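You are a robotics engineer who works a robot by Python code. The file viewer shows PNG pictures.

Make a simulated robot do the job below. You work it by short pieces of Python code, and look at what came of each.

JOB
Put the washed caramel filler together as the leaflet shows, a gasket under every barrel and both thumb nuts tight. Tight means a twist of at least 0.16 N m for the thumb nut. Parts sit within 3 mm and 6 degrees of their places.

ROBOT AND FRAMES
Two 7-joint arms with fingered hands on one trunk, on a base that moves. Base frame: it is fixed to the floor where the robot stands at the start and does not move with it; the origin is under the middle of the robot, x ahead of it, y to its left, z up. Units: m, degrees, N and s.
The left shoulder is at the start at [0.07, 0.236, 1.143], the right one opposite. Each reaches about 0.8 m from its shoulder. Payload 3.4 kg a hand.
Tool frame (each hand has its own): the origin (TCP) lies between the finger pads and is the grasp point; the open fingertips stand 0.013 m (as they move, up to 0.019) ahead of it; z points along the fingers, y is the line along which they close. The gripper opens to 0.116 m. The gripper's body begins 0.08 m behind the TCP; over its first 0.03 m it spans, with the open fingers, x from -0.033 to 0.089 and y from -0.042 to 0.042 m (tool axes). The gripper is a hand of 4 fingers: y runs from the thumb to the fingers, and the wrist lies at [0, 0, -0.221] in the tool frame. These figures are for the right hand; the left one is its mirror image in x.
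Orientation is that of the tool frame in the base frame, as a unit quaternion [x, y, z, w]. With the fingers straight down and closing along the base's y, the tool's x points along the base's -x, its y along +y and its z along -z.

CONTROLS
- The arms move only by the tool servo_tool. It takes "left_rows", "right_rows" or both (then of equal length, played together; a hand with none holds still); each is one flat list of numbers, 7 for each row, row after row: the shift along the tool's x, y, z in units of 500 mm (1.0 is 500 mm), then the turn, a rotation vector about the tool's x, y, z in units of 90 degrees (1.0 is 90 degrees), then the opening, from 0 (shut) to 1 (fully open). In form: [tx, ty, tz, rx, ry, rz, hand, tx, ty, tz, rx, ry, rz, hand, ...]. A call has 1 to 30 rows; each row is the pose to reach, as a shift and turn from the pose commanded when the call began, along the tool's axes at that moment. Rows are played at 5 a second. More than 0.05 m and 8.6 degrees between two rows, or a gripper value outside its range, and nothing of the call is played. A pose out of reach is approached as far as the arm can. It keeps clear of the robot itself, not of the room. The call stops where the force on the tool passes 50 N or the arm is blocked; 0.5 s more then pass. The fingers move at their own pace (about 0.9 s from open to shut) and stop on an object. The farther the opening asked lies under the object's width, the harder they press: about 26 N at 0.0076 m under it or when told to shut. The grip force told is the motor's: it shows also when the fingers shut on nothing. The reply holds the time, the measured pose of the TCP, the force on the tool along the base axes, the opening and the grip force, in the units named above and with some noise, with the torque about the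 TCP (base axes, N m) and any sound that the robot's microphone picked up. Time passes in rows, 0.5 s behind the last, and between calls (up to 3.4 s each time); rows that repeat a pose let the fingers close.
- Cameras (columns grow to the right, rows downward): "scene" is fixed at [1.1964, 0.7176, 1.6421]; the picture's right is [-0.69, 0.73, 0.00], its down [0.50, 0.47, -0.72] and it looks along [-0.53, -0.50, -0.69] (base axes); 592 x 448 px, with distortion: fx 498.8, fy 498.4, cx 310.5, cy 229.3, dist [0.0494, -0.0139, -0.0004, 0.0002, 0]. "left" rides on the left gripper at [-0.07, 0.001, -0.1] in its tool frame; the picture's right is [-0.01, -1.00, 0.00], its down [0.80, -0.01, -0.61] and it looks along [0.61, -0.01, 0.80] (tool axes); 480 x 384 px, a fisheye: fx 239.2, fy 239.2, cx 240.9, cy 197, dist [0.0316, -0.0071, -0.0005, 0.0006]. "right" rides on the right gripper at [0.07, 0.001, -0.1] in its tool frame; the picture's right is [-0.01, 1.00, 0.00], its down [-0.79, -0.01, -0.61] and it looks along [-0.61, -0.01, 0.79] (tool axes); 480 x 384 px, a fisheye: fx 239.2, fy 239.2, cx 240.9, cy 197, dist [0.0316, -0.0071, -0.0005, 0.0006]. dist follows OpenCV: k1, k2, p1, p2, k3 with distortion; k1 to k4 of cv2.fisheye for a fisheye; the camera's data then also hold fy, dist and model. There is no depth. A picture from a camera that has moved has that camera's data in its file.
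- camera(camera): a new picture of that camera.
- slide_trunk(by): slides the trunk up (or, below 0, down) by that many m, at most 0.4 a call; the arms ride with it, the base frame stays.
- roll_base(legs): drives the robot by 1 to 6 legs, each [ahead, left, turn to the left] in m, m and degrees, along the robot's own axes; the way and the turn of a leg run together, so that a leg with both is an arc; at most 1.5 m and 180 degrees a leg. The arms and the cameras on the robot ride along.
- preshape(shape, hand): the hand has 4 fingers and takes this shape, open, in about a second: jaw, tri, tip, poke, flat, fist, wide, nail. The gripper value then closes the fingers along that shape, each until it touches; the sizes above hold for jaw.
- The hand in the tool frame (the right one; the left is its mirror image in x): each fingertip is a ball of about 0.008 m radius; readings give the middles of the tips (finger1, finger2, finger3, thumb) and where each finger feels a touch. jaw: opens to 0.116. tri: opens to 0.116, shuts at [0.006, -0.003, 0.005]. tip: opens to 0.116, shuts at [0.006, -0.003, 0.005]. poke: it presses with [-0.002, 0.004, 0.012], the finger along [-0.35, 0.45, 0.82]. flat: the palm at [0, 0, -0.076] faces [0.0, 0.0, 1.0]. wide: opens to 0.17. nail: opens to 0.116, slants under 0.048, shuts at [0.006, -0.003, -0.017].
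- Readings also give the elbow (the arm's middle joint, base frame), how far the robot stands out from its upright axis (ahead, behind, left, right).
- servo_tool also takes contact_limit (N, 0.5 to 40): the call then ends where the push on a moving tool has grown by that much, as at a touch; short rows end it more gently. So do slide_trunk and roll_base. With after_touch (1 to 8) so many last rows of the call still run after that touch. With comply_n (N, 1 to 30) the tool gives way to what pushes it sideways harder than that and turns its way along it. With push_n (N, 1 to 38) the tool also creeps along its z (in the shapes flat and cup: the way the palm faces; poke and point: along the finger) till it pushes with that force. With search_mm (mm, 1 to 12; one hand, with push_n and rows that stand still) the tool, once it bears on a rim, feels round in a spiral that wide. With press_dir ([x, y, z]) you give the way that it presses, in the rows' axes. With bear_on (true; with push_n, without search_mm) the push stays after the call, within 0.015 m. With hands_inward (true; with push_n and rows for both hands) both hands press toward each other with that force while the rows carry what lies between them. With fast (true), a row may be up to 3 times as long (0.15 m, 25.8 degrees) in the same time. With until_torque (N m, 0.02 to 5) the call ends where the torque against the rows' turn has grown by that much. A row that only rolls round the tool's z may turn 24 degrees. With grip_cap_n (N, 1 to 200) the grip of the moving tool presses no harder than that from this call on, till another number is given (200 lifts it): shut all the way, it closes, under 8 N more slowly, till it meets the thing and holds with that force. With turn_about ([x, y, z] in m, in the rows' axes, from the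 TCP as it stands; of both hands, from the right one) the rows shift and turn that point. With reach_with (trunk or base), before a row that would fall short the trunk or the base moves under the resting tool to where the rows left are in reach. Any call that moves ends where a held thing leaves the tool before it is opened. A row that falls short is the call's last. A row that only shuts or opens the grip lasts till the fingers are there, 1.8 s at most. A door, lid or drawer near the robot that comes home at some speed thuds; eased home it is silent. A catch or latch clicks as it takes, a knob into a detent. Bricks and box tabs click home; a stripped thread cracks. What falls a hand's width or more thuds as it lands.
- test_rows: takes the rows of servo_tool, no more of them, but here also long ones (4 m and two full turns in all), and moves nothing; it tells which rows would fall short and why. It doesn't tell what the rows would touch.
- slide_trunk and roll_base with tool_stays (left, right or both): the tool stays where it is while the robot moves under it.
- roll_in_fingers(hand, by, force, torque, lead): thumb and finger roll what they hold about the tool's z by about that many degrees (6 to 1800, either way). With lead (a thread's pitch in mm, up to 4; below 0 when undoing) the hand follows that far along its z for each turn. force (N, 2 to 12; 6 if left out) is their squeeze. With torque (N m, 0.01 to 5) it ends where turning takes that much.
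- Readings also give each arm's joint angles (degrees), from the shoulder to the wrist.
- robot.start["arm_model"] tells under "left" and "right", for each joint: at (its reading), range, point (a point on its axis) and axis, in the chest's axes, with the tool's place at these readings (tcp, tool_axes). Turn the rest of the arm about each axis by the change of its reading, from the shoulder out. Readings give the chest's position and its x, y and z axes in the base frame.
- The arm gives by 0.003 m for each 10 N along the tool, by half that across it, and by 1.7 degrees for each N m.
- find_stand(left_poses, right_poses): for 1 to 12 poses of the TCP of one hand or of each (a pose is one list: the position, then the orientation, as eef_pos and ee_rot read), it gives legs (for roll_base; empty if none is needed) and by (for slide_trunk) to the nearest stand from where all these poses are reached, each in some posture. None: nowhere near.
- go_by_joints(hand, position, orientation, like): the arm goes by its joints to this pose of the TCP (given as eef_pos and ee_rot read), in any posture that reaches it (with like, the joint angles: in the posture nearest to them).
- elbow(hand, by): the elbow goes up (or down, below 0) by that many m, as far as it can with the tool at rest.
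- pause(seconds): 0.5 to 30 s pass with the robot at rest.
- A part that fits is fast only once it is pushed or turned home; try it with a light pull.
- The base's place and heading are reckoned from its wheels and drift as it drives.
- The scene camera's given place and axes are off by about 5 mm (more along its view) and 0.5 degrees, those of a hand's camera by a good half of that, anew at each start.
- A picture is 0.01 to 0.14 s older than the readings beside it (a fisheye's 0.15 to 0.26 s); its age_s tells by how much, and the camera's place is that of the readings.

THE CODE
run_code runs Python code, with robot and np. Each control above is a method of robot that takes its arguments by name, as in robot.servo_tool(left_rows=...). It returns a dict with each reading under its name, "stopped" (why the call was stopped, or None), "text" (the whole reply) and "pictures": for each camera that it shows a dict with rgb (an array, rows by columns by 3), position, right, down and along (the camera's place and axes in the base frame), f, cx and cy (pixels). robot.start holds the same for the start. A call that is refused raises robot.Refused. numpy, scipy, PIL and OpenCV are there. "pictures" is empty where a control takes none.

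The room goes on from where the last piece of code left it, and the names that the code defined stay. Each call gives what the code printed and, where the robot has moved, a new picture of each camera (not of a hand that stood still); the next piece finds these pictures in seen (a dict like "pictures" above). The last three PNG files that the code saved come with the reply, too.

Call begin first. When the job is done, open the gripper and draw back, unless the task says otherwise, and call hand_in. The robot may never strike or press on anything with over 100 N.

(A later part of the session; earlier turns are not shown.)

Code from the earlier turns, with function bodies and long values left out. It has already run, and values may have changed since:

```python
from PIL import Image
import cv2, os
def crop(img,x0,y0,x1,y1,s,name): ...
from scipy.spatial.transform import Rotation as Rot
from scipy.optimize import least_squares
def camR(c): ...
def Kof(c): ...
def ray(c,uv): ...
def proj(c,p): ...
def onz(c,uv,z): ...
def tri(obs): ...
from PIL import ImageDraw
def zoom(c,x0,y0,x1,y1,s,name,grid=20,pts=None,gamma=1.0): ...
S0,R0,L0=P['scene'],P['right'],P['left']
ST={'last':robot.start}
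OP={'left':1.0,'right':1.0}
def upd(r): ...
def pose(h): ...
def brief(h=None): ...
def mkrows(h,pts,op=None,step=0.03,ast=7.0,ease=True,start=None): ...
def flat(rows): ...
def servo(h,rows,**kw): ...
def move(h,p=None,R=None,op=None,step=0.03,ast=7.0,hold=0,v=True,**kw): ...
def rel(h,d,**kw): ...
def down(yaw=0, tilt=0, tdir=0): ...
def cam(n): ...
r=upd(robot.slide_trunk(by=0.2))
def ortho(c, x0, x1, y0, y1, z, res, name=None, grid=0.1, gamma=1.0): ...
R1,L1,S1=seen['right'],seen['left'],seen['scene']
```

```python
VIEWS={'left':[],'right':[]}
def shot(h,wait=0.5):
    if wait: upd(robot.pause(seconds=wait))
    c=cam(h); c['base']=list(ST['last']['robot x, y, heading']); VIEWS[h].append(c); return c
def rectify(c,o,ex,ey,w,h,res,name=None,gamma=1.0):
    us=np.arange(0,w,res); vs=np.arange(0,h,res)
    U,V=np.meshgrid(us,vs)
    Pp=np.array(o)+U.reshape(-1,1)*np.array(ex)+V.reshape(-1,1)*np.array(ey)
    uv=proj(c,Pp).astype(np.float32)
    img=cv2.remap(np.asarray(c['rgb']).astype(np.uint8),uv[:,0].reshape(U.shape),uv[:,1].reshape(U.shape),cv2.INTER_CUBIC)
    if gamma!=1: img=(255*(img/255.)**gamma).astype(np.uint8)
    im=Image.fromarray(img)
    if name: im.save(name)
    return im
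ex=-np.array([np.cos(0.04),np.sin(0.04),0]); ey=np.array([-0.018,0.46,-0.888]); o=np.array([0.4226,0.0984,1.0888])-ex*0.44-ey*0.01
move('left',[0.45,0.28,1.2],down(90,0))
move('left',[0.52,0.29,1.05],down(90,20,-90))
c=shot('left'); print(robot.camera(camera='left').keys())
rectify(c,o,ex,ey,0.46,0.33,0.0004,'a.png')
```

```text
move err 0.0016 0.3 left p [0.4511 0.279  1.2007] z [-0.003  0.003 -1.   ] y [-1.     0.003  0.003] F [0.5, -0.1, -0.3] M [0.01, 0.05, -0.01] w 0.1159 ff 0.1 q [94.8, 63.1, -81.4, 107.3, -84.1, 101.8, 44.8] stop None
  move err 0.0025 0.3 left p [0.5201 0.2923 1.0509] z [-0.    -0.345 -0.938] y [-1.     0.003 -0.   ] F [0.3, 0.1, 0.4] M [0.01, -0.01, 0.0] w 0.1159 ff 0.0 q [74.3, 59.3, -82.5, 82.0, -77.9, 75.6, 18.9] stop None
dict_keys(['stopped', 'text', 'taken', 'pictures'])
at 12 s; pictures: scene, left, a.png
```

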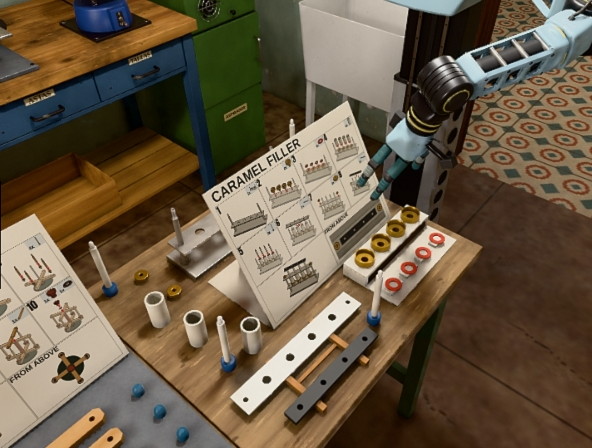

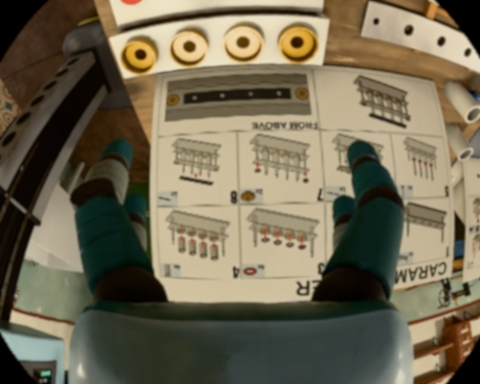

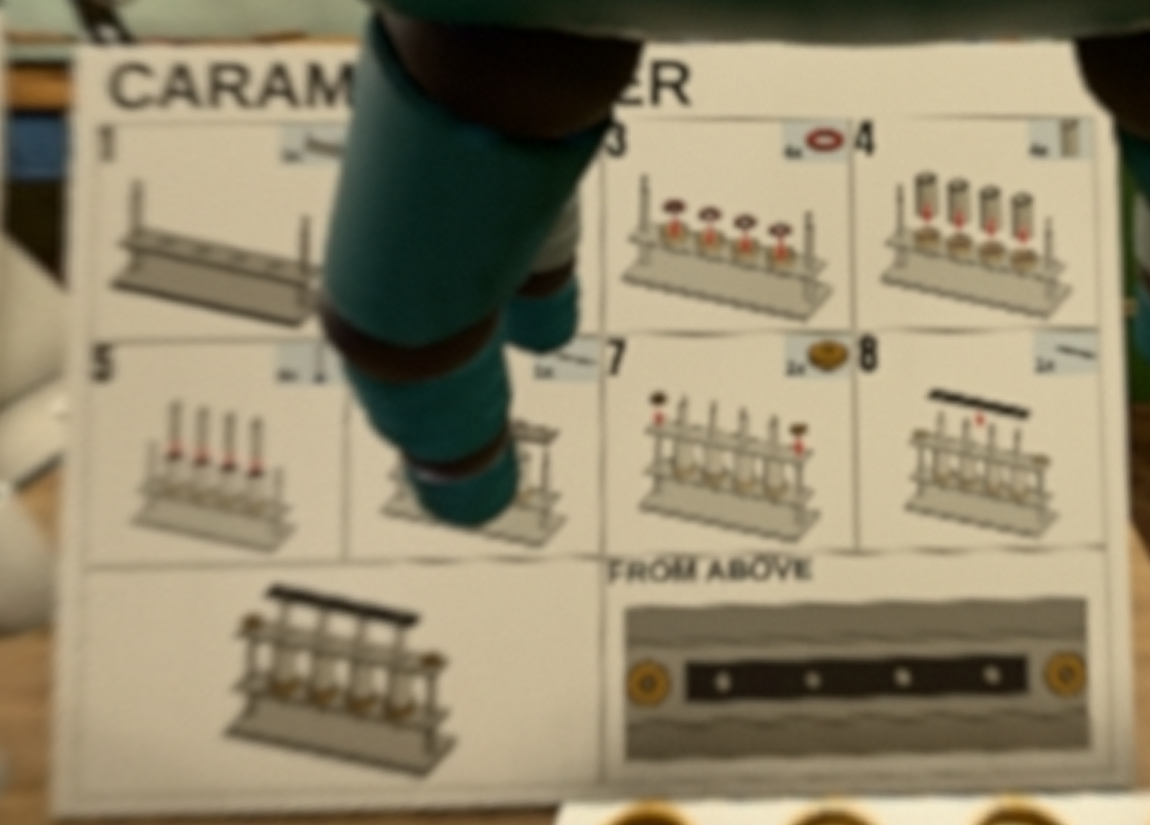

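```python
def montage(ims,cols,name,s=1):
    ims=[Image.fromarray(np.asarray(i).astype(np.uint8)) if not isinstance(i,Image.Image) else i for i in ims]
    w=max(i.size[0] for i in ims);h=max(i.size[1] for i in ims); rows=(len(ims)+cols-1)//cols
    M=Image.new('RGB',(w*cols,h*rows))
    for k,i in enumerate(ims): M.paste(i,((k%cols)*w,(k//cols)*h))
    if s!=1: M=M.resize((int(M.size[0]*s),int(M.size[1]*s)),Image.BICUBIC)
    M.save(name)
for p,R in [([0.50,0.33,1.02],down(90)),([0.48,0.34,1.0],down(135)),([0.46,0.33,1.0],down(180)),([0.48,0.33,1.06],down(180,15,0)),([0.5,0.33,1.06],down(120,10,90)),([0.5,0.33,1.0],down(45)),([0.52,0.33,1.0],down(0)),([0.5,0.35,1.03],down(-45)),([0.5,0.36,1.06],down(-90))]:
    r=move('left',p,R,v=False)
    c=shot('left')
    print(ST['last']['left_joint angles'],ST['last']['left_elbow'], c['tR'].inv().apply(c['position']-c['tp']), (c['tR'].inv()*Rot.from_matrix(camR(c))).as_rotvec(degrees=True))
montage([c['rgb'] for c in VIEWS['left'][1:]],3,'a.png')
```

```text
[78.3, 59.7, -91.7, 90.3, -96.2, 77.9, 31.6] [0.2291, 0.4583, 1.3065] [-0.0709 -0.0004 -0.0997] [-29.188   29.3233 -86.9412]
[74.1, 63.7, -90.5, 94.1, -98.2, 75.9, 76.4] [0.2083, 0.4689, 1.302] [-0.0689  0.     -0.0984] [-29.1826  29.4464 -87.0203]
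[72.3, 65.8, -89.7, 99.6, -99.9, 75.6, 125.0] [0.2016, 0.4731, 1.3013] [-0.0705 -0.001  -0.1006] [-29.0994  29.4395 -86.914 ]
[74.8, 74.9, -85.7, 113.1, -108.1, 70.4, 131.3] [0.1668, 0.4932, 1.3233] [-0.069   0.0007 -0.0996] [-29.0178  29.4646 -87.0221]
[80.2, 57.0, -89.1, 93.8, -104.1, 89.1, 67.8] [0.2408, 0.4478, 1.3189] [-0.0709  0.0005 -0.1016] [-29.2455  29.3698 -86.9508]
[73.8, 58.6, -89.7, 88.2, -98.0, 76.4, -14.6] [0.2296, 0.4567, 1.3012] [-0.0717 -0.0011 -0.0996] [-29.1935  29.5143 -86.8936]
[75.8, 54.6, -91.9, 82.4, -97.0, 75.3, -61.1] [0.2448, 0.4412, 1.3023] [-0.0689  0.0021 -0.0998] [-28.9359  29.4598 -87.0854]
[77.8, 62.2, -90.6, 89.5, -95.6, 78.2, -107.3] [0.2169, 0.465, 1.3165] [-0.0695  0.0016 -0.0987] [-29.1054  29.5346 -87.076 ]
[82.3, 63.5, -91.0, 89.5, -93.2, 82.0, -153.4] [0.2169, 0.4669, 1.3302] [-0.0699  0.0015 -0.0994] [-28.9978  29.4206 -87.1863]
at 36 s; pictures: scene, left, a.png
```

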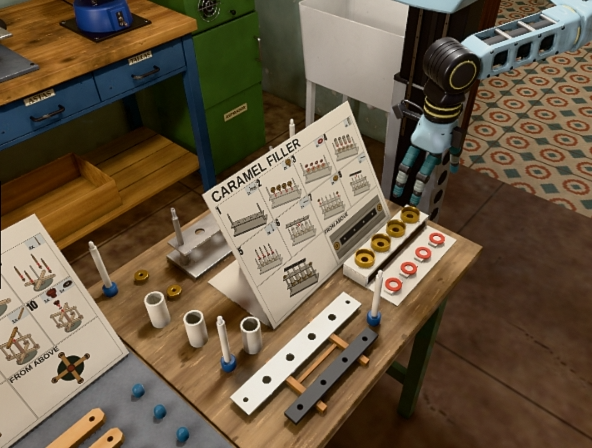

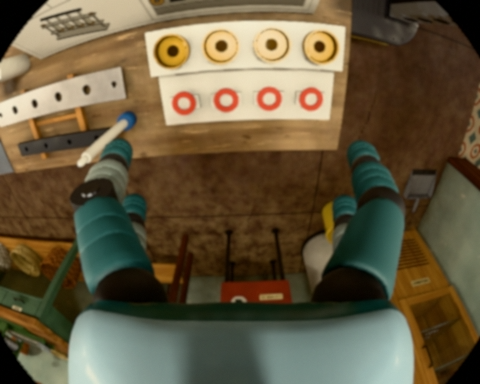

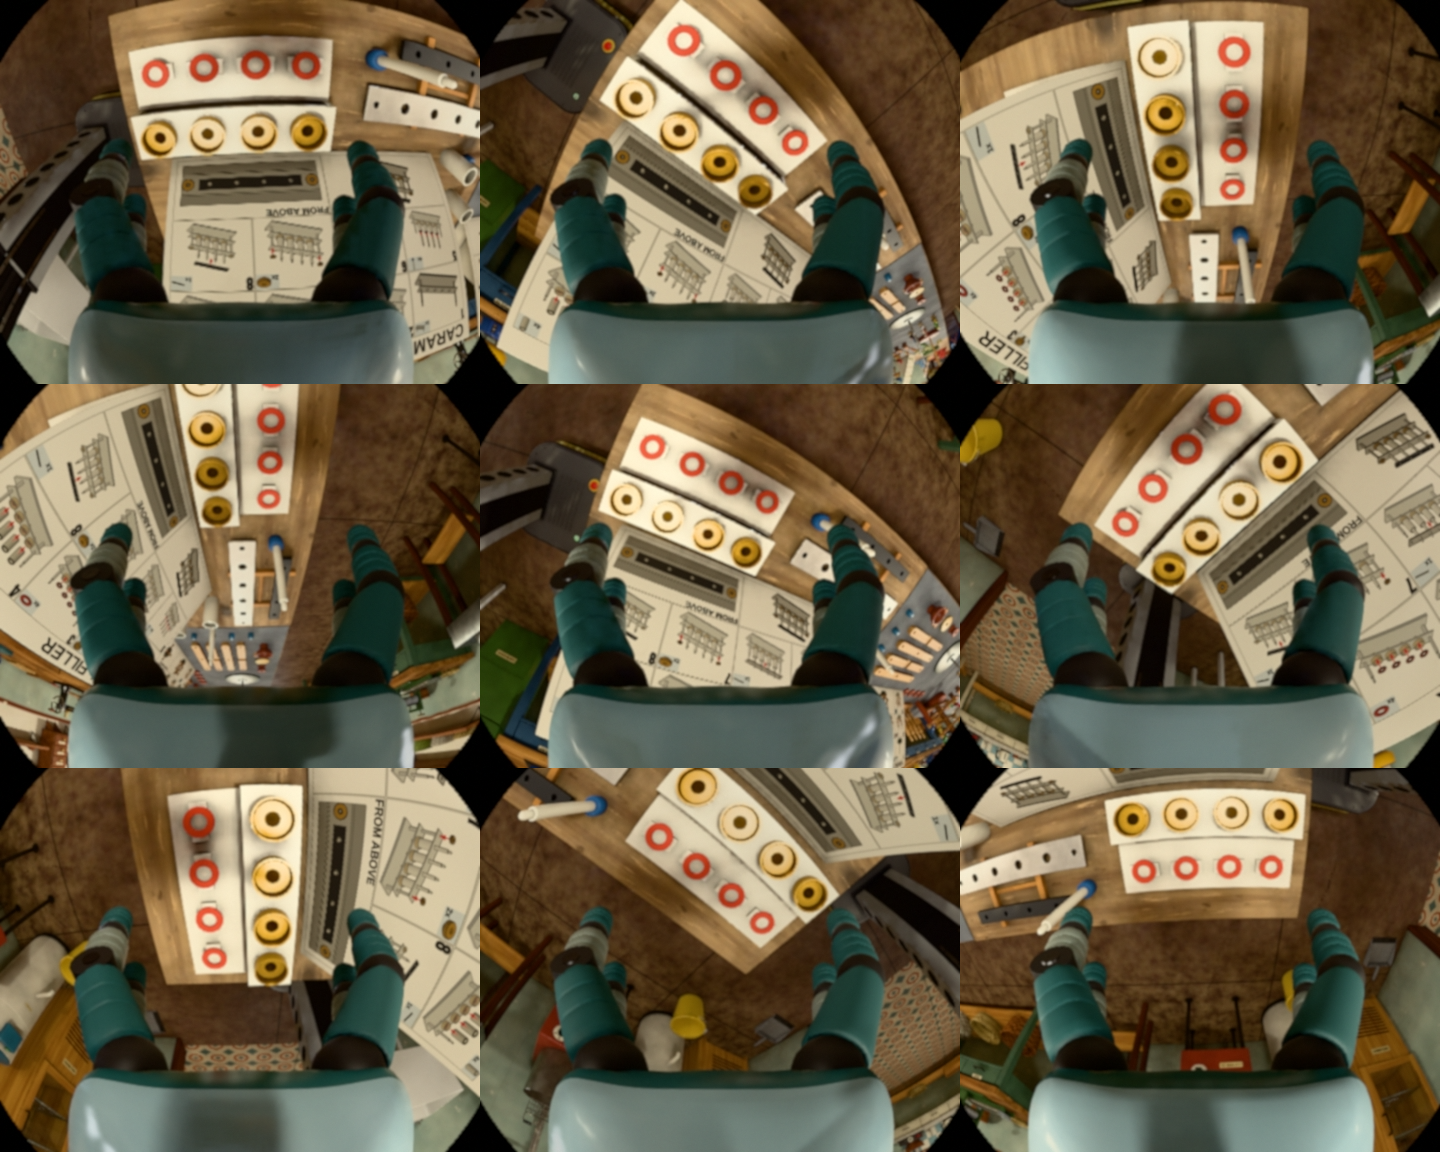

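```python
for i in range(6):
    r=upd(robot.pause(seconds=0.5)); c=cam('left')
    print(r['left_eef_pos'],r['left_ee_rot'],c['position'],c['along'],r['left_joint angles'],r['chest position'],r['robot x, y, heading'])
print(robot.camera(camera='left')['text'], robot.camera(camera='left')['taken'])
print(r['text'])
```

```text
[0.5012, 0.3609, 1.0607] [0.705, 0.709, -0.002, 0.001] [0.5032 0.2915 1.1603] [-0.0127  0.6018 -0.7985] [82.3, 63.5, -91.0, 89.5, -93.2, 82.0, -153.4] [0.0033, 0.0002, 1.347] [0.0005, 0.0017, -0.1]
[0.5012, 0.3609, 1.0606] [0.705, 0.709, -0.002, 0.001] [0.5033 0.2915 1.1603] [-0.0128  0.6018 -0.7985] [82.3, 63.5, -91.0, 89.5, -93.2, 82.0, -153.4] [0.0034, 0.0002, 1.347] [0.0005, 0.0017, -0.1]
[0.5012, 0.3609, 1.0607] [0.705, 0.709, -0.002, 0.001] [0.5033 0.2915 1.1603] [-0.0128  0.6018 -0.7986] [82.3, 63.5, -91.0, 89.5, -93.2, 82.0, -153.4] [0.0034, 0.0002, 1.347] [0.0005, 0.0017, -0.1]
[0.5012, 0.3609, 1.0606] [0.705, 0.709, -0.002, 0.001] [0.5032 0.2915 1.1603] [-0.0128  0.6018 -0.7985] [82.3, 63.5, -91.0, 89.5, -93.2, 82.0, -153.4] [0.0033, 0.0002, 1.347] [0.0005, 0.0017, -0.1]
[0.5012, 0.3609, 1.0606] [0.705, 0.709, -0.002, 0.001] [0.5033 0.2915 1.1603] [-0.0128  0.6018 -0.7985] [82.3, 63.5, -91.0, 89.5, -93.2, 82.0, -153.4] [0.0033, 0.0002, 1.347] [0.0005, 0.0017, -0.1]
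[0.5012, 0.3609, 1.0606] [0.705, 0.709, -0.002, 0.001] [0.5032 0.2915 1.1603] [-0.0128  0.6018 -0.7986] [82.3, 63.5, -91.0, 89.5, -93.2, 82.0, -153.4] [0.0033, 0.0002, 1.347] [0.0005, 0.0017, -0.1]
taken 
t: 39.5
left_eef_pos: [0.5012, 0.3609, 1.0606]
left_ee_rot: [0.705, 0.709, -0.002, 0.001]
left_contact_force: [-0.6, -0.3, -0.4]
left_mean force: [0.19, -0.32, 0.11]
left_moment: [0.0, 0.0, -0.01]
left_grip_width: 0.1159
left_finger_force: 0.1
left_shape: jaw
left_fingertips: [[-0.019, 0.0654, 0.0054], [0.0188, 0.066, 0.0048], [0.0192, -0.0666, 0.0051], [-0.0187, -0.0655, 0.0054]]
left_joint angles: [82.3, 63.5, -91.0, 89.5, -93.2, 82.0, -153.4]
left_elbow: [0.2169, 0.4669, 1.3302]
right_eef_pos: [0.392, -0.128, 1.3103]
right_ee_rot: [0.0, 1.0, 0.0, -0.001]
right_contact_force: [0.5, 0.2, -0.2]
right_mean force: [-0.13, -0.14, -0.08]
right_moment: [0.02, -0.03, 0.01]
right_grip_width: 0.1157
right_finger_force: 0.1
right_shape: jaw
right_fingertips: [[0.0191, 0.0663, 0.0054], [-0.0191, 0.0655, 0.0048], [-0.0182, -0.0665, 0.005], [0.0193, -0.0659, 0.0047]]
right_joint angles: [99.5, 38.6, -66.6, 109.1, 108.0, -114.7, -14.0]
right_elbow: [0.297, -0.3865, 1.3963]
trunk travel left (down, up): [-0.854, 0.086]
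robot x, y, heading: [0.0005, 0.0017, -0.1]
stands out: [0.577, 0.263, 0.531, 0.455]
chest position: [0.0033, 0.0002, 1.347]
chest axes: [[1.0, 0.0, -0.0028], [0.0, 1.0, -0.0007], [0.0028, 0.0007, 1.0]]
at 40 s; pictures: scene
```

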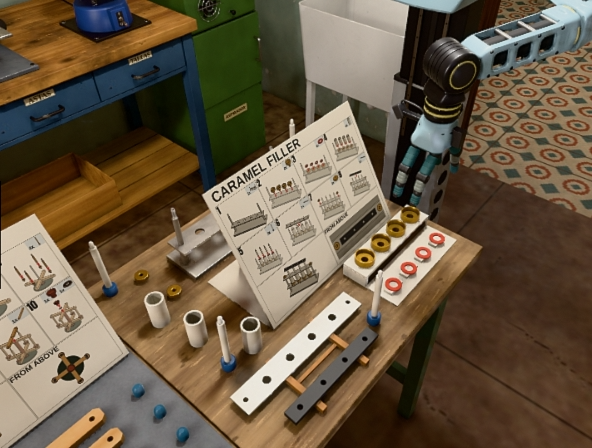

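```python
def handmask():
    m=np.full((384,480),255,np.uint8)
    cv2.fillPoly(m,[np.array([[95,130],[140,130],[140,188],[156,195],[156,255],[175,295],[305,295],[323,255],[323,195],[338,188],[338,130],[385,130],[412,190],[408,295],[425,384],[55,384],[70,295],[65,185]])],0)
    Y,X=np.mgrid[:384,:480]; m[np.hypot(X-240.9,Y-197)>255]=0; m[:4]=0;m[:,:4]=0;m[:,-4:]=0
    return m
HM=handmask()
def rect_raw(c,o,ex,ey,w,h,res):
    U,V=np.meshgrid(np.arange(0,w,res),np.arange(0,h,res))
    Pp=np.array(o)+U.reshape(-1,1)*np.array(ex)+V.reshape(-1,1)*np.array(ey)
    uv=proj(c,Pp).astype(np.float32); a,b=uv[:,0].reshape(U.shape),uv[:,1].reshape(U.shape)
    return cv2.remap(np.asarray(c['rgb']).astype(np.uint8),a,b,cv2.INTER_CUBIC),cv2.remap(HM,a,b,cv2.INTER_NEAREST)
def patch(c,P0,ex,ey,half,res):
    return rect_raw(c,np.array(P0)-half*(np.array(ex)+np.array(ey)),ex,ey,2*half+res/2,2*half+res/2,res)
def track(views,pts,half=0.018,srch=0.009,res=0.0005,thr=0.85,chan=None):
    out=[]
    for P0,ex,ey in pts:
        n=np.cross(ex,ey); sc=[]
        for c in views:
            im,m=patch(c,P0,ex,ey,half+0.003,res*3); d=np.array(c['position'])-P0
            sc.append(abs(n@d)/np.linalg.norm(d)**2 if m.min()>0 and abs(n@d)/np.linalg.norm(d)>0.45 else 0)
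        k=int(np.argmax(sc))
        if sc[k]==0: continue
        g=lambda im: cv2.GaussianBlur((im[...,1] if chan is None else im[...,chan]).astype(np.float32),(0,0),1.5)
        T=g(patch(views[k],P0,ex,ey,half,res)[0]); obs={}
        for i,c in enumerate(views):
            if sc[i]==0: continue
            I=g(patch(c,P0,ex,ey,half+srch,res)[0]); N=cv2.matchTemplate(I,T,cv2.TM_CCOEFF_NORMED)
            _,mx,_,(u,v)=cv2.minMaxLoc(N)
            if mx<thr or min(u,v)==0 or max(u,v)>=N.shape[0]-1: continue
            du=0.5*(N[v,u-1]-N[v,u+1])/(N[v,u-1]-2*N[v,u]+N[v,u+1]); dv=0.5*(N[v-1,u]-N[v+1,u])/(N[v-1,u]-2*N[v,u]+N[v+1,u])
            cc=(N.shape[0]-1)/2
            obs[i]=proj(c,P0+(u+du-cc)*res*np.array(ex)+(v+dv-cc)*res*np.array(ey))
        if len(obs)>=3: out.append((np.array(P0),obs))
    return out
def corr(c,x):
    c=dict(c); R=camR(c); c['position']=np.array(c['position'])+R@x[:3]
    R=Rot.from_matrix(R).as_matrix()@Rot.from_rotvec(x[3:6]).as_matrix(); c['right'],c['down'],c['along']=R.T; return c
def BA(views,tracks,sp=0.0005,sr=0.001,x0=None,verbose=True):
    nv=len(views);npt=len(tracks)
    byv=[[ (j,t[1][i]) for j,t in enumerate(tracks) if i in t[1]] for i in range(nv)]
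    def f(x):
        X=x[6+6*nv:].reshape(-1,3);res=[]
        for i,c in enumerate(views):
            e=x[6+6*i:12+6*i]
            if byv[i]:
                cc=corr(c,x[:6]+e); js=[j for j,_ in byv[i]]
                res.append(((proj(cc,X[js])-np.array([u for _,u in byv[i]]))/0.3).ravel())
            res.append(e/np.array([sp]*3+[sr]*3))
        res.append(x[:6]/np.array([0.004]*3+[0.008]*3))
        return np.concatenate(res)
    xi=np.concatenate([np.zeros(6+6*nv),np.array([t[0] for t in tracks]).ravel()])
    s=least_squares(f,xi,loss='soft_l1',x_scale=0.001)
    x=s.x; cov=np.linalg.inv(s.jac.T@s.jac)
    if verbose:
        print('cost',s.cost,'n',len(s.fun),'med',np.median(abs(s.fun))*0.3,'mount mm',x[:3]*1e3,'deg',np.degrees(x[3:6]),'sd',np.sqrt(np.diag(cov))[:6]*1e3)
        print('per view rms',np.sqrt((x[6:6+6*nv].reshape(-1,6)**2).mean(0))*1e3)
    return x[:6],x[6:6+6*nv].reshape(-1,6),x[6+6*nv:].reshape(-1,3)
V=VIEWS['left']; X_,Y_=np.array([1.,0,0]),np.array([0,1.,0])
ortho(V[1],0.33,0.8,0.15,0.46,0.827,0.0005,'a.png',grid=0.02)
pts=[(np.array([0.398+0.06*i,0.362+0.0025*i,0.827]),X_,Y_) for i in range(4)]
tg=track(V,pts,half=0.022); print([len(t[1]) for t in tg])
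im,m=rect_raw(V[0],o,ex,ey,0.46,0.33,0.001)
cs=cv2.goodFeaturesToTrack(cv2.GaussianBlur(im[...,1],(0,0),1.5),50,0.02,22,mask=cv2.erode(m,np.ones((31,31),np.uint8)),blockSize=9).reshape(-1,2)
pts=[(o+ex*u*0.001+ey*v*0.001,ex,ey) for u,v in cs if 25<u<430 and 25<v<305]
tl=track(V,pts); print([len(t[1]) for t in tl])
m_,e_,X=BA(V,tg+tl); print(X[:4]); print(e_*1e3)
```

```text
[8, 9, 7, 7]
[3, 4, 3, 4, 5, 4, 5, 5, 3, 6, 4, 4, 4, 4, 6, 3, 3, 6]
cost 57.982036278816 n 280 med 0.07047766207702041 mount mm [ 1.3159  0.7851 -3.3142] deg [ 0.0974 -0.0073  0.0937] sd [0.8529 1.1169 1.3261 1.7892 3.3626 3.4467]
per view rms [0.4799 0.3744 0.4202 0.339  0.3625 0.4964]
[[0.3964 0.3621 0.8332]
 [0.4571 0.3669 0.8334]
 [0.5197 0.3672 0.831 ]
 [0.5813 0.3675 0.8337]]
[[ 0.3046  0.1176 -0.1775  0.0012  0.4801 -0.6384]
 [-0.4733  0.8337 -0.1173 -0.5188 -0.3792  0.2054]
 [-0.1374  0.0213 -0.1063  0.5856 -0.0901 -0.7164]
 [-0.5315 -0.1072  0.2804 -0.2564 -0.2458 -0.8649]
 [ 0.304  -0.457  -0.022  -0.0753 -0.0406  0.5568]
 [ 1.0984 -0.3215  1.1229  0.3162  0.6893  0.3695]
 [-0.4385  0.4829  0.0824 -0.247  -0.4766  0.4328]
 [ 0.1041 -0.23   -0.5221  0.3022 -0.0024  0.142 ]
 [-0.2027 -0.1891 -0.2435  0.2981 -0.1901 -0.0662]
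 [ 0.3763  0.2163  0.1748 -0.3534  0.3623  0.3074]]
at 40 s; pictures: a.png
```

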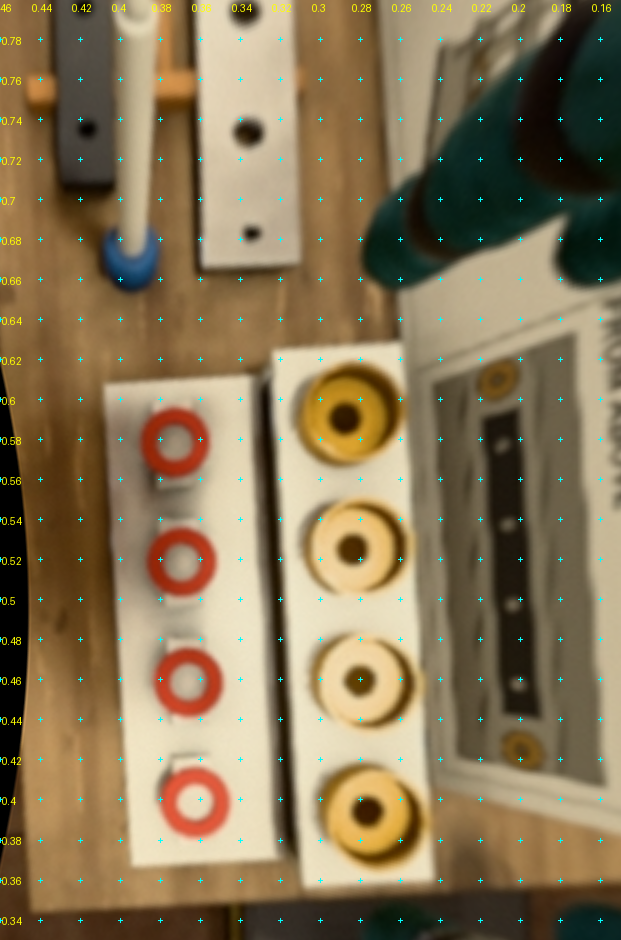

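```python
pts=[(np.array([0.3985+0.06*i,0.3625+0.0025*i,0.832]),X_,Y_) for i in range(4)]
tg=track(V,pts,half=0.016,thr=0.8); print([len(t[1]) for t in tg])
for sp,sr in [(1e-5,1e-5),(0.0002,0.0002),(0.0005,0.001),(0.001,0.002)]:
    m_,e_,X=BA(V,tg+tl,sp,sr); print(X[:4])
off=np.mean([c['tR'].inv().apply(c['position']-c['tp']) for c in V],0); print(off)
V2=[dict(c,position=c['tp']+c['tR'].apply(off)) for c in V]
print('with TCP'); m_,e_,X=BA(V2,tg+tl,1e-5,1e-5)
```

```text
[8, 9, 9, 8]
cost 153.14206716414486 n 286 med 0.151523626611521 mount mm [-1.2471  0.9194 -2.8716] deg [0.1349 0.4239 0.3929] sd [0.8272 0.5446 0.3193 1.2696 2.8632 1.0995]
per view rms [0.0017 0.0015 0.0005 0.0004 0.0005 0.0001]
[[0.3972 0.3634 0.8332]
 [0.4584 0.3672 0.8337]
 [0.5198 0.3675 0.8327]
 [0.5805 0.3683 0.8357]]
cost 78.22773150608742 n 286 med 0.0799194882895964 mount mm [ 1.0398  0.6436 -3.1739] deg [ 0.09   -0.0249  0.2828] sd [0.7258 0.6703 0.6208 1.3433 2.5892 1.9204]
per view rms [0.4968 0.3716 0.2289 0.0416 0.0445 0.0336]
[[0.3973 0.3635 0.8336]
 [0.4584 0.3673 0.8333]
 [0.5199 0.3674 0.8322]
 [0.5811 0.3681 0.8344]]
cost 53.73112342244981 n 286 med 0.0695090587361733 mount mm [ 1.4946  0.7016 -3.2986] deg [ 0.0748 -0.0295  0.0868] sd [0.827  1.097  1.2996 1.6712 3.277  3.4171]
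per view rms [0.4857 0.3555 0.4744 0.3285 0.3616 0.523 ]
[[0.3972 0.3632 0.8339]
 [0.4583 0.3671 0.8335]
 [0.5197 0.3675 0.8323]
 [0.581  0.3683 0.8343]]
cost 44.7311037310599 n 286 med 0.059038170786295474 mount mm [ 1.8828  0.554  -3.0089] deg [ 0.0592 -0.0503 -0.0395] sd [1.0036 1.7057 2.1743 2.0094 4.0937 4.5622]
per view rms [0.5295 0.4054 0.6121 0.8342 0.4101 1.0119]
[[0.3973 0.363  0.834 ]
 [0.4583 0.367  0.8336]
 [0.5196 0.3674 0.8324]
 [0.5809 0.3684 0.8344]]
[-0.0701  0.0004 -0.0997]
with TCP
cost 139.02921202403056 n 286 med 0.13504280812510672 mount mm [-0.1745  1.9497 -3.2402] deg [0.1931 0.1928 0.2668] sd [0.7071 0.5988 0.3053 1.4419 2.4363 1.1559]
per view rms [0.0016 0.0013 0.0005 0.0004 0.0005 0.0001]
at 40 s; pictures: none, as the robot has not moved
```

```python
MOUNT={'left':np.array([0.0012,0.0007,-0.0032,0.0014,-0.0004,0.003]),'right':np.zeros(6)}
CMD={}
def resync(h=None):
    for hh in ([h] if h else ['left','right']): CMD[hh]=pose(hh)
resync()
KF={'k':0.25}
def move(h,p=None,R=None,op=None,step=0.03,ast=7.0,hold=0,v=True,via=(),**kw):
    p=CMD[h][0] if p is None else np.array(p,float); R=CMD[h][1] if R is None else R
    p0,R0=CMD[h]
    rows=mkrows(h,list(via)+[(p,R)],op,step,ast,start=(p0,R0)); rows+=[rows[-1]]*hold
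    ab=[(p0+R0.apply(np.array(w[:3])*0.5),R0*Rot.from_rotvec(np.array(w[3:6])*90,degrees=True),w[6]) for w in rows]
    while ab:
        n=len(ab) if len(ab)<=30 else 20
        part,ab=ab[:n],ab[n:]; p0,R0=CMD[h]
        rw=[list(R0.inv().apply(a-p0)/0.5)+list((R0.inv()*b).as_rotvec(degrees=True)/90)+[o] for a,b,o in part]
        r=servo(h,rw,**kw); CMD[h]=part[-1][:2]
        pm,Rm=pose(h); e=np.linalg.norm(pm-CMD[h][0]); ea=np.degrees((Rm.inv()*CMD[h][1]).magnitude())
        if r['stopped'] or e>0.006 or ea>2.5 or 'short' in r['text'] or any(k in kw for k in ('push_n','comply_n')):
            resync(h)
            if r['stopped'] or 'short' in r['text']: print('  !!',r['stopped'],[l for l in r['text'].split('\n') if 'short' in l]); break
        elif not ab and np.linalg.norm(r[h+'_contact_force'])<2.5:
            k=KF['k']; CMD[h]=(CMD[h][0]+k*(pm-CMD[h][0]),CMD[h][1]*Rot.from_rotvec(k*(CMD[h][1].inv()*Rm).as_rotvec()))
    e=np.linalg.norm(pose(h)[0]-p); ea=np.degrees((pose(h)[1].inv()*R).magnitude())
    if v or r['stopped'] or e>0.004 or ea>2: print('  move err %.4f %.1f'%(e,ea),end=' '); brief(h)
    extra(r)
    return r
def extra(r):
    for l in r['text'].split('\n'):
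        k=l.split(':')[0]
        if 'sound' in l or 'heard' in l: print('  >>',l)
def rel(h,d,**kw): return move(h,CMD[h][0]+np.array(d,float),**kw)
def drive(legs,**kw):
    r=upd(robot.roll_base(legs=legs,**kw)); resync(); print('base',r['robot x, y, heading'],r['stopped'],r['stands out']); extra(r); return r
def trunk(by,**kw):
    r=upd(robot.slide_trunk(by=by,**kw)); resync(); print('chest',r['chest position'],r['stopped']); return r
def shot(h,wait=0.5):
    if wait: upd(robot.pause(seconds=wait))
    c=cam(h); c['base']=list(ST['last']['robot x, y, heading']); c['cmd']=CMD[h]; VIEWS[h].append(c); return c
move('left',[0.36,0.30,1.2],down(0))
# arm model
AM=robot.start['arm_model']
def fk(h,q,chest=None):
    m=AM[h]; T=np.eye(4); pts=[]
    for i in range(7):
        a=np.array(m['axis'][i]);a/=np.linalg.norm(a);pt=np.array(m['point'][i]); pts.append((T@np.r_[pt,1])[:3])
        R=Rot.from_rotvec(a*np.radians(q[i]-m['at'][i])).as_matrix(); M=np.eye(4);M[:3,:3]=R;M[:3,3]=pt-R@pt; T=T@M
    p=(T@np.r_[m['tcp'],1])[:3]; R=T[:3,:3]@np.array(m['tool_axes']).T; pts=np.array(pts)
    if chest is not None:
        cp,cR=chest; p=cp+cR@p; R=cR@R; pts=cp+pts@cR.T
    return p,R,pts
def chest_now(): r=ST['last']; return np.array(r['chest position']),np.array(r['chest axes']).T
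def chest_at(x,y,hd,z): return np.array([x,y,z]),Rot.from_euler('z',hd,degrees=True).as_matrix()
def ik(h,p,R,chest,q0=None):
    q0=np.array(ST['last'][h+'_joint angles'] if q0 is None else q0,float); rg=np.array(AM[h]['range'])
    def f(q):
        pp,RR,_=fk(h,q,chest); return np.r_[(pp-p)*1000,(Rot.from_matrix(RR).inv()*R).as_rotvec()*300,(q-q0)[:6]*0.005]
    s=least_squares(f,np.clip(q0,rg[:,0]+1.1,rg[:,1]-1.1),bounds=(rg[:,0]+1,rg[:,1]-1))
    return s.x,np.linalg.norm(s.fun[:6]),fk(h,s.x,chest)[2]
for h in ['left','right']: print(fk(h,ST['last'][h+'_joint angles'],chest_now())[0],pose(h)[0])
ch=chest_at(0.06,0.04,62,1.26)
for p in [(0.40,0.28,0.86),(0.59,0.29,0.86),(0.40,0.363,0.83),(0.58,0.37,0.83),(0.5,0.3,1.0),(0.33,0.15,1.0),(0.5,0.1,1.16),(0.61,-0.01,0.9),(0.79,0,0.9),(0.79,0,1.05)]:
    for yaw in [0,180]:
        q,e,pts=ik('right',np.array(p),down(yaw),ch,[70,55,-80,90,95,-80,0]); print(p,yaw,q.round(0),round(e,1),'elbow',pts[3].round(3))
```

```text
move err 0.0010 0.5 left p [0.3595 0.2991 1.1999] z [-0.     0.008 -1.   ] y [-0.002  1.     0.008] F [0.8, -0.5, 0.4] M [0.02, 0.06, -0.03] w 0.1159 ff 0.0 q [92.6, 81.1, -77.4, 128.7, -80.5, 101.7, -41.2] stop None
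[0.357  0.2998 1.2016] [0.3595 0.2991 1.1999]
[ 0.3876 -0.1284  1.3111] [ 0.3919 -0.128   1.3103]
(0.4, 0.28, 0.86) 0 [ 63.  54. -93. 116.  64. -75.  38.] 0.0 elbow [0.557 0.036 1.174]
(0.4, 0.28, 0.86) 180 [  63.   54.  -93.  116.   64.  -75. -142.] 0.0 elbow [0.557 0.036 1.174]
(0.59, 0.29, 0.86) 0 [ 64.  61. -87.  88.  78. -70.   1.] 0.0 elbow [0.566 0.007 1.193]
(0.59, 0.29, 0.86) 180 [  96.   56. -131.   92.   90.  -54. -171.] 16.3 elbow [0.57 0.04 1.26]
(0.4, 0.363, 0.83) 0 [ 64.  38. -94.  93.  68. -72.  31.] 0.0 elbow [0.526 0.106 1.156]
(0.4, 0.363, 0.83) 180 [  64.   38.  -94.   93.   68.  -72. -149.] 0.0 elbow [0.526 0.106 1.156]
(0.58, 0.37, 0.83) 0 [ 65.  42. -89.  65.  79. -69.  -3.] 0.0 elbow [0.537 0.091 1.167]
(0.58, 0.37, 0.83) 180 [  83.   42. -118.   74.   90.  -56. -171.] 25.9 elbow [0.546 0.104 1.219]
(0.5, 0.3, 1.0) 0 [ 76.  64. -81. 112.  83. -89.  19.] 0.0 elbow [0.573 0.004 1.23 ]
(0.5, 0.3, 1.0) 180 [  76.   64.  -81.  112.   83.  -89. -161.] 0.0 elbow [0.573 0.004 1.23 ]
(0.33, 0.15, 1.0) 0 [  33.   51.  -48.  143.   71. -114.   48.] 56.6 elbow [ 0.533 -0.     1.115]
(0.33, 0.15, 1.0) 180 [  34.   51.  -48.  143.   71. -114. -131.] 56.5 elbow [0.533 0.    1.115]
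(0.5, 0.1, 1.16) 0 [  89.  106.  -61.  139.  112. -108.    8.] 0.0 elbow [ 0.513 -0.185  1.275]
(0.5, 0.1, 1.16) 180 [  99.  105.  -70.  139.  111. -111. -171.] 0.0 elbow [ 0.517 -0.18   1.263]
(0.61, -0.01, 0.9) 0 [  61.  118. -100.  120.   84.  -53.  -26.] 0.0 elbow [ 0.48  -0.214  1.307]
(0.61, -0.01, 0.9) 180 [ -37.  143.  -49.  120.   38.   13. -124.] 0.0 elbow [0.526 0.025 1.412]
(0.79, 0, 0.9) 0 [ 61.  93. -91.  68. 103. -63. -56.] 0.0 elbow [ 0.548 -0.13   1.253]
(0.79, 0, 0.9) 180 [-60. 131. -37.  69.  18.  43. -98.] 0.0 elbow [0.565 0.024 1.325]
(0.79, 0, 1.05) 0 [ 73. 101. -76.  76.  93. -89. -53.] 0.0 elbow [ 0.531 -0.161  1.274]
(0.79, 0, 1.05) 180 [-34. 142. -52.  76.   9.  56. -94.] 0.0 elbow [0.523 0.013 1.419]
at 43 s; pictures: scene, left
```

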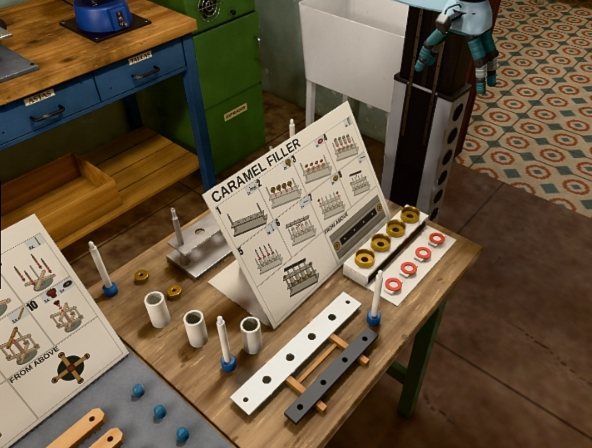

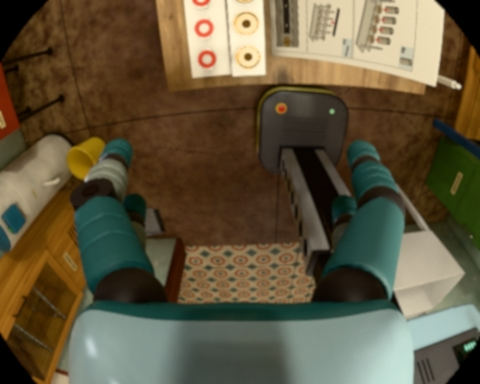

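```python
move('right',[0.39,-0.25,1.2],down(0))
trunk(0.05)
def goto_base(x,y,hd,turn_first=True,**kw):
    bx,by,bh=ST['last']['robot x, y, heading']; legs=[]
    dh=(hd-bh+180)%360-180
    hh=hd if turn_first else bh
    d=Rot.from_euler('z',-hh,degrees=True).apply([x-bx,y-by,0])
    T=[[0,0,float(dh)]] if abs(dh)>0.7 else []; M=[[float(d[0]),float(d[1]),0]] if np.linalg.norm(d)>0.004 else []
    if not T: 
        d=Rot.from_euler('z',-bh,degrees=True).apply([x-bx,y-by,0]); M=[[float(d[0]),float(d[1]),0]]
    return drive(T+M if turn_first else M+T,**kw)
r=goto_base(0.03,0.12,55); print(r['text'])
```

```text
move err 0.0033 0.1 right p [ 0.3882 -0.2522  1.2017] z [-0.002  0.    -1.   ] y [0. 1. 0.] F [0.6, 0.0, 0.6] M [0.02, 0.02, -0.04] w 0.1157 ff 0.1 q [95.8, 69.0, -82.0, 123.6, 99.2, -100.0, -34.4] stop None
chest [0.0022, 0.001, 1.3976] None
base [0.026, 0.1193, 55.9] None [0.454, 0.263, 0.567, 0.547]
t: 51.6
left_eef_pos: [-0.0214, 0.5837, 1.2503]
left_ee_rot: [-0.47, 0.883, 0.004, -0.002]
left_contact_force: [-0.1, 0.2, 0.5]
left_moment: [0.02, 0.03, 0.03]
left_grip_width: 0.1159
left_finger_force: 0.1
left_shape: jaw
left_fingertips: [[-0.019, 0.0654, 0.0054], [0.0188, 0.066, 0.0048], [0.0192, -0.0666, 0.0051], [-0.0187, -0.0655, 0.0054]]
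left_joint angles: [98.1, 81.1, -83.0, 128.5, -79.9, 101.1, -41.5]
left_elbow: [-0.3125, 0.5143, 1.409]
right_eef_pos: [0.4502, 0.2965, 1.2509]
right_ee_rot: [-0.468, 0.883, 0.0, 0.0]
right_contact_force: [-0.2, -0.1, -0.1]
right_moment: [-0.01, 0.04, -0.01]
right_grip_width: 0.1157
right_finger_force: 0.1
right_shape: jaw
right_fingertips: [[0.0191, 0.0663, 0.0054], [-0.0191, 0.0655, 0.0048], [-0.0182, -0.0665, 0.005], [0.0193, -0.0659, 0.0047]]
right_joint angles: [97.4, 69.0, -83.2, 123.6, 99.9, -99.9, -34.4]
right_elbow: [0.532, 0.0099, 1.416]
trunk travel left (down, up): [-0.903, 0.037]
robot x, y, heading: [0.026, 0.1193, 55.9]
stands out: [0.454, 0.263, 0.567, 0.547]
chest position: [0.0261, 0.1192, 1.3954]
chest axes: [[0.5603, 0.8283, -0.0009], [-0.8283, 0.5603, 0.0002], [0.0007, 0.0006, 1.0]]
at 52 s; pictures: scene, right, left
```

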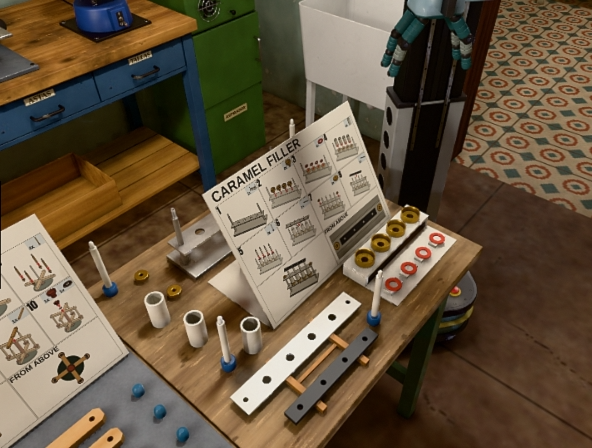

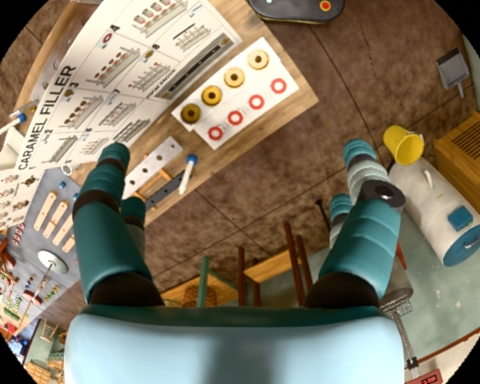

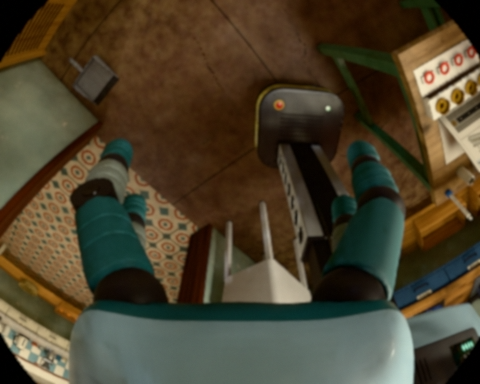

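```python
L2=seen['left']
ims=[ortho(L2,-0.4,0.7,-0.4,0.7,z,0.002,None,0.1,0.6) for z in (0.0,0.2)]
montage(ims,2,'a.png')
zoom(L2,230,0,480,220,4,'b.png',gamma=0.6)
```

```text
at 52 s; pictures: a.png, b.png
```

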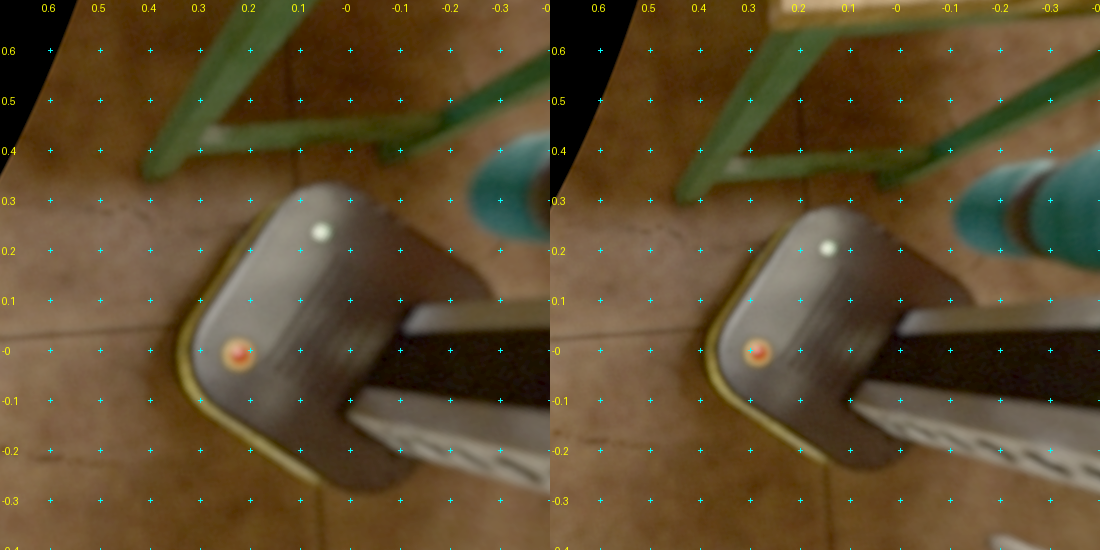

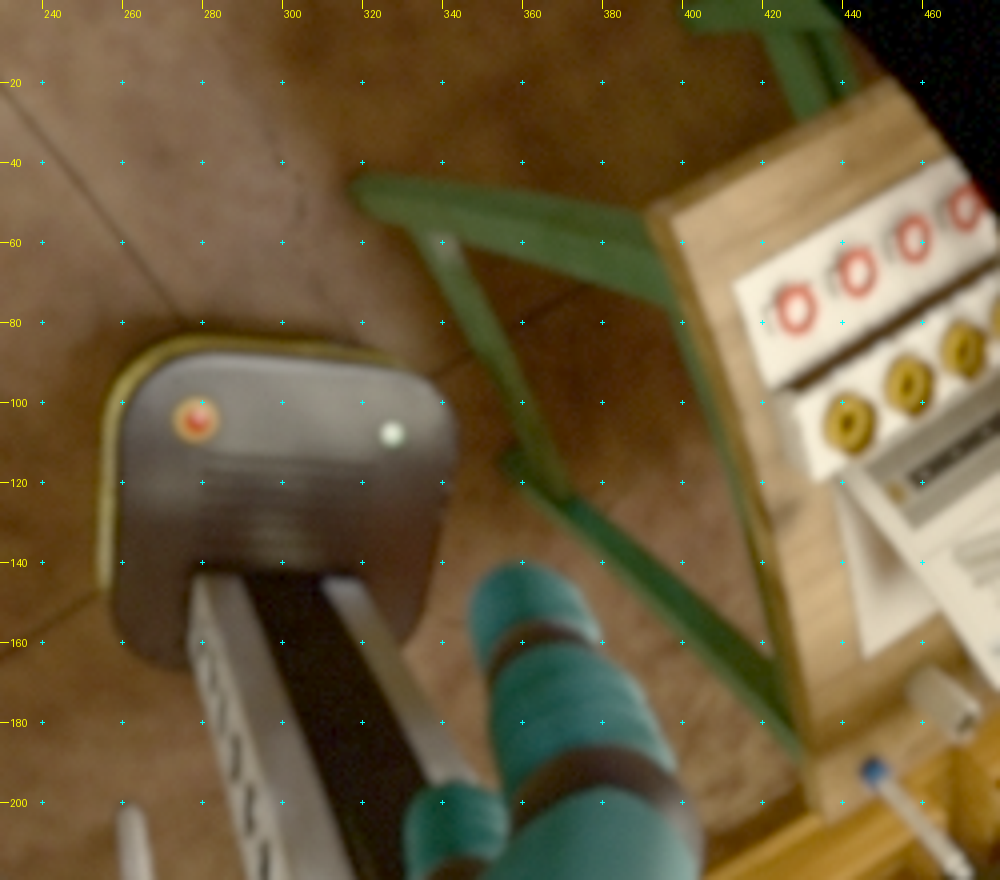

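```python
r=goto_base(0.061,0.13,55.9)
def leafdist(h):
    # least distance of the arm's centre lines from the leaflet board (present frame estimate)
    _,_,pts=fk(h,ST['last'][h+'_joint angles'],chest_now())
    A=np.array([LEAF[0]+a*LEAF[1]+b*LEAF[2] for a in np.linspace(0,0.43,22) for b in np.linspace(0,0.31,16)])
    def dd(a,b): return min(np.linalg.norm(A-(a+(b-a)*t),axis=1).min() for t in np.linspace(0,1,15))
    return np.round([dd(pts[1],pts[3]),dd(pts[3],pts[5]),dd(pts[5],pose(h)[0])],3)
LEAF=[np.array([0.4226,0.0984,1.0888]),-ex,ey]
KF['k']=0
move('right',[0.5,0.32,1.14],down(30)); print(leafdist('right'),ST['last']['right_elbow']); shot('right')
move('right',[0.5,0.33,1.03],down(0)); print(leafdist('right'),ST['last']['right_elbow']); c=shot('right')
```

```text
base [0.0599, 0.1296, 56.0] None [0.453, 0.263, 0.569, 0.546]
  move err 0.0040 0.2 right p [0.504  0.3195 1.1402] z [-0.001 -0.002 -1.   ] y [-0.499  0.867 -0.001] F [0.1, 0.5, -0.2] M [-0.03, 0.02, -0.03] w 0.1157 ff 0.0 q [84.4, 69.0, -90.3, 121.0, 85.5, -86.4, -11.8] stop None
[0.307 0.289 0.217] [0.5682, 0.0219, 1.3843]
  move err 0.0032 0.4 right p [0.5019 0.3318 1.0281] z [-0.002 -0.002 -1.   ] y [-0.006  1.    -0.002] F [-0.6, 0.3, 0.0] M [-0.01, 0.04, 0.01] w 0.1157 ff 0.0 q [71.0, 62.0, -95.5, 111.3, 73.0, -72.9, 18.1] stop None
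[0.267 0.229 0.177] [0.5665, 0.0493, 1.3479]
at 58 s; pictures: scene, right, left
```

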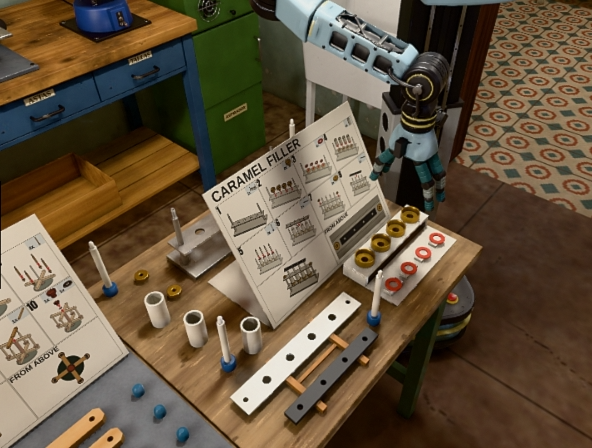

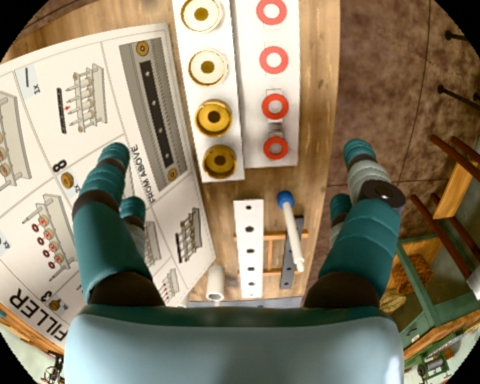

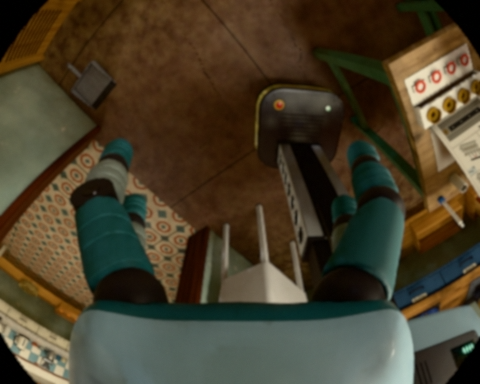

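```python
for p,R in [([0.48,0.34,0.98],down(-45)),([0.48,0.35,1.0],down(-90)),([0.5,0.35,1.02],down(-135)),([0.5,0.33,1.05],down(-90,20,-90)),([0.46,0.33,0.96],down(0,15,180)),([0.5,0.33,1.0],down(45)),([0.5,0.35,0.99],down(90)),([0.52,0.34,1.02],down(135)),([0.53,0.33,0.98],down(178)),([0.52,0.33,1.06],down(150,15,0)),([0.48,0.34,1.05],down(90,18,90))]:
    r=move('right',p,R,v=False)
    c=shot('right')
    print(ST['last']['right_joint angles'],leafdist('right'),(c['tp']-c['cmd'][0])*1e3, c['cmd'][1].inv().apply(c['position']-c['cmd'][0]), (c['cmd'][1].inv()*Rot.from_matrix(camR(c))).as_rotvec(degrees=True))
montage([c['rgb'] for c in VIEWS['right'][1:]],4,'a.png',0.9)
```

```text
[62.1, 55.9, -93.1, 106.1, 66.8, -69.8, 65.5] [0.232 0.198 0.163] [ 2.   1.4 -1. ] [ 0.0689  0.0039 -0.0997] [-28.9502 -29.515   86.7569]
[60.7, 55.3, -88.0, 106.7, 67.3, -74.0, 110.1] [0.23  0.205 0.181] [ 1.4  0.2 -0.4] [ 0.0716  0.0009 -0.0967] [-29.1472 -29.5923  86.7697]
[60.4, 57.6, -83.3, 106.7, 69.6, -77.1, 151.3] [0.235 0.211 0.189] [ 1.   0.7 -1.3] [ 0.0718  0.0014 -0.0965] [-29.3848 -29.6124  86.7459]
[68.0, 47.4, -87.0, 95.8, 79.0, -97.8, 105.6] [0.239 0.235 0.186] [ 1.3  1.3 -1.1] [ 0.0719  0.0028 -0.099 ] [-29.2926 -29.4985  87.0934]
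[58.1, 56.7, -91.3, 98.8, 83.3, -63.3, 6.2] [0.225 0.178 0.147] [ 1.4  2.2 -1. ] [ 0.0677  0.0022 -0.0995] [-28.9393 -29.6789  87.1073]
[64.8, 60.1, -93.2, 108.1, 69.2, -70.7, -26.9] [0.249 0.208 0.161] [ 1.1 -0.6 -0.6] [ 0.0676  0.0003 -0.0974] [-28.8954 -29.5148  87.0249]
[67.4, 55.4, -96.8, 103.0, 70.6, -68.7, -72.0] [0.244 0.211 0.174] [ 1.6 -0.2 -1.6] [ 0.0686 -0.0014 -0.0978] [-29.1714 -29.3203  87.0272]
[73.7, 60.0, -99.0, 105.5, 75.3, -70.2, -120.4] [0.266 0.229 0.18 ] [ 1.6  0.7 -1. ] [ 0.0708 -0.0013 -0.0976] [-29.3194 -29.1828  87.0566]
[71.8, 58.7, -103.8, 100.8, 73.7, -63.4, -165.0] [0.258 0.206 0.152] [ 2.2  1.5 -1.7] [ 0.072  -0.0006 -0.0976] [-29.0871 -29.4453  87.0541]
[77.3, 61.1, -100.1, 118.8, 60.2, -81.3, -121.0] [0.278 0.246 0.19 ] [ 2.8  1.4 -0.3] [ 0.0707 -0.0018 -0.0981] [-29.295  -29.6112  86.7549]
[67.1, 73.6, -93.9, 125.5, 61.3, -56.5, -65.6] [0.293 0.219 0.195] [ 1.9  1.2 -0.9] [ 0.0692 -0.0019 -0.0984] [-29.0883 -29.2629  86.9727]
at 90 s; pictures: scene, right, a.png
```

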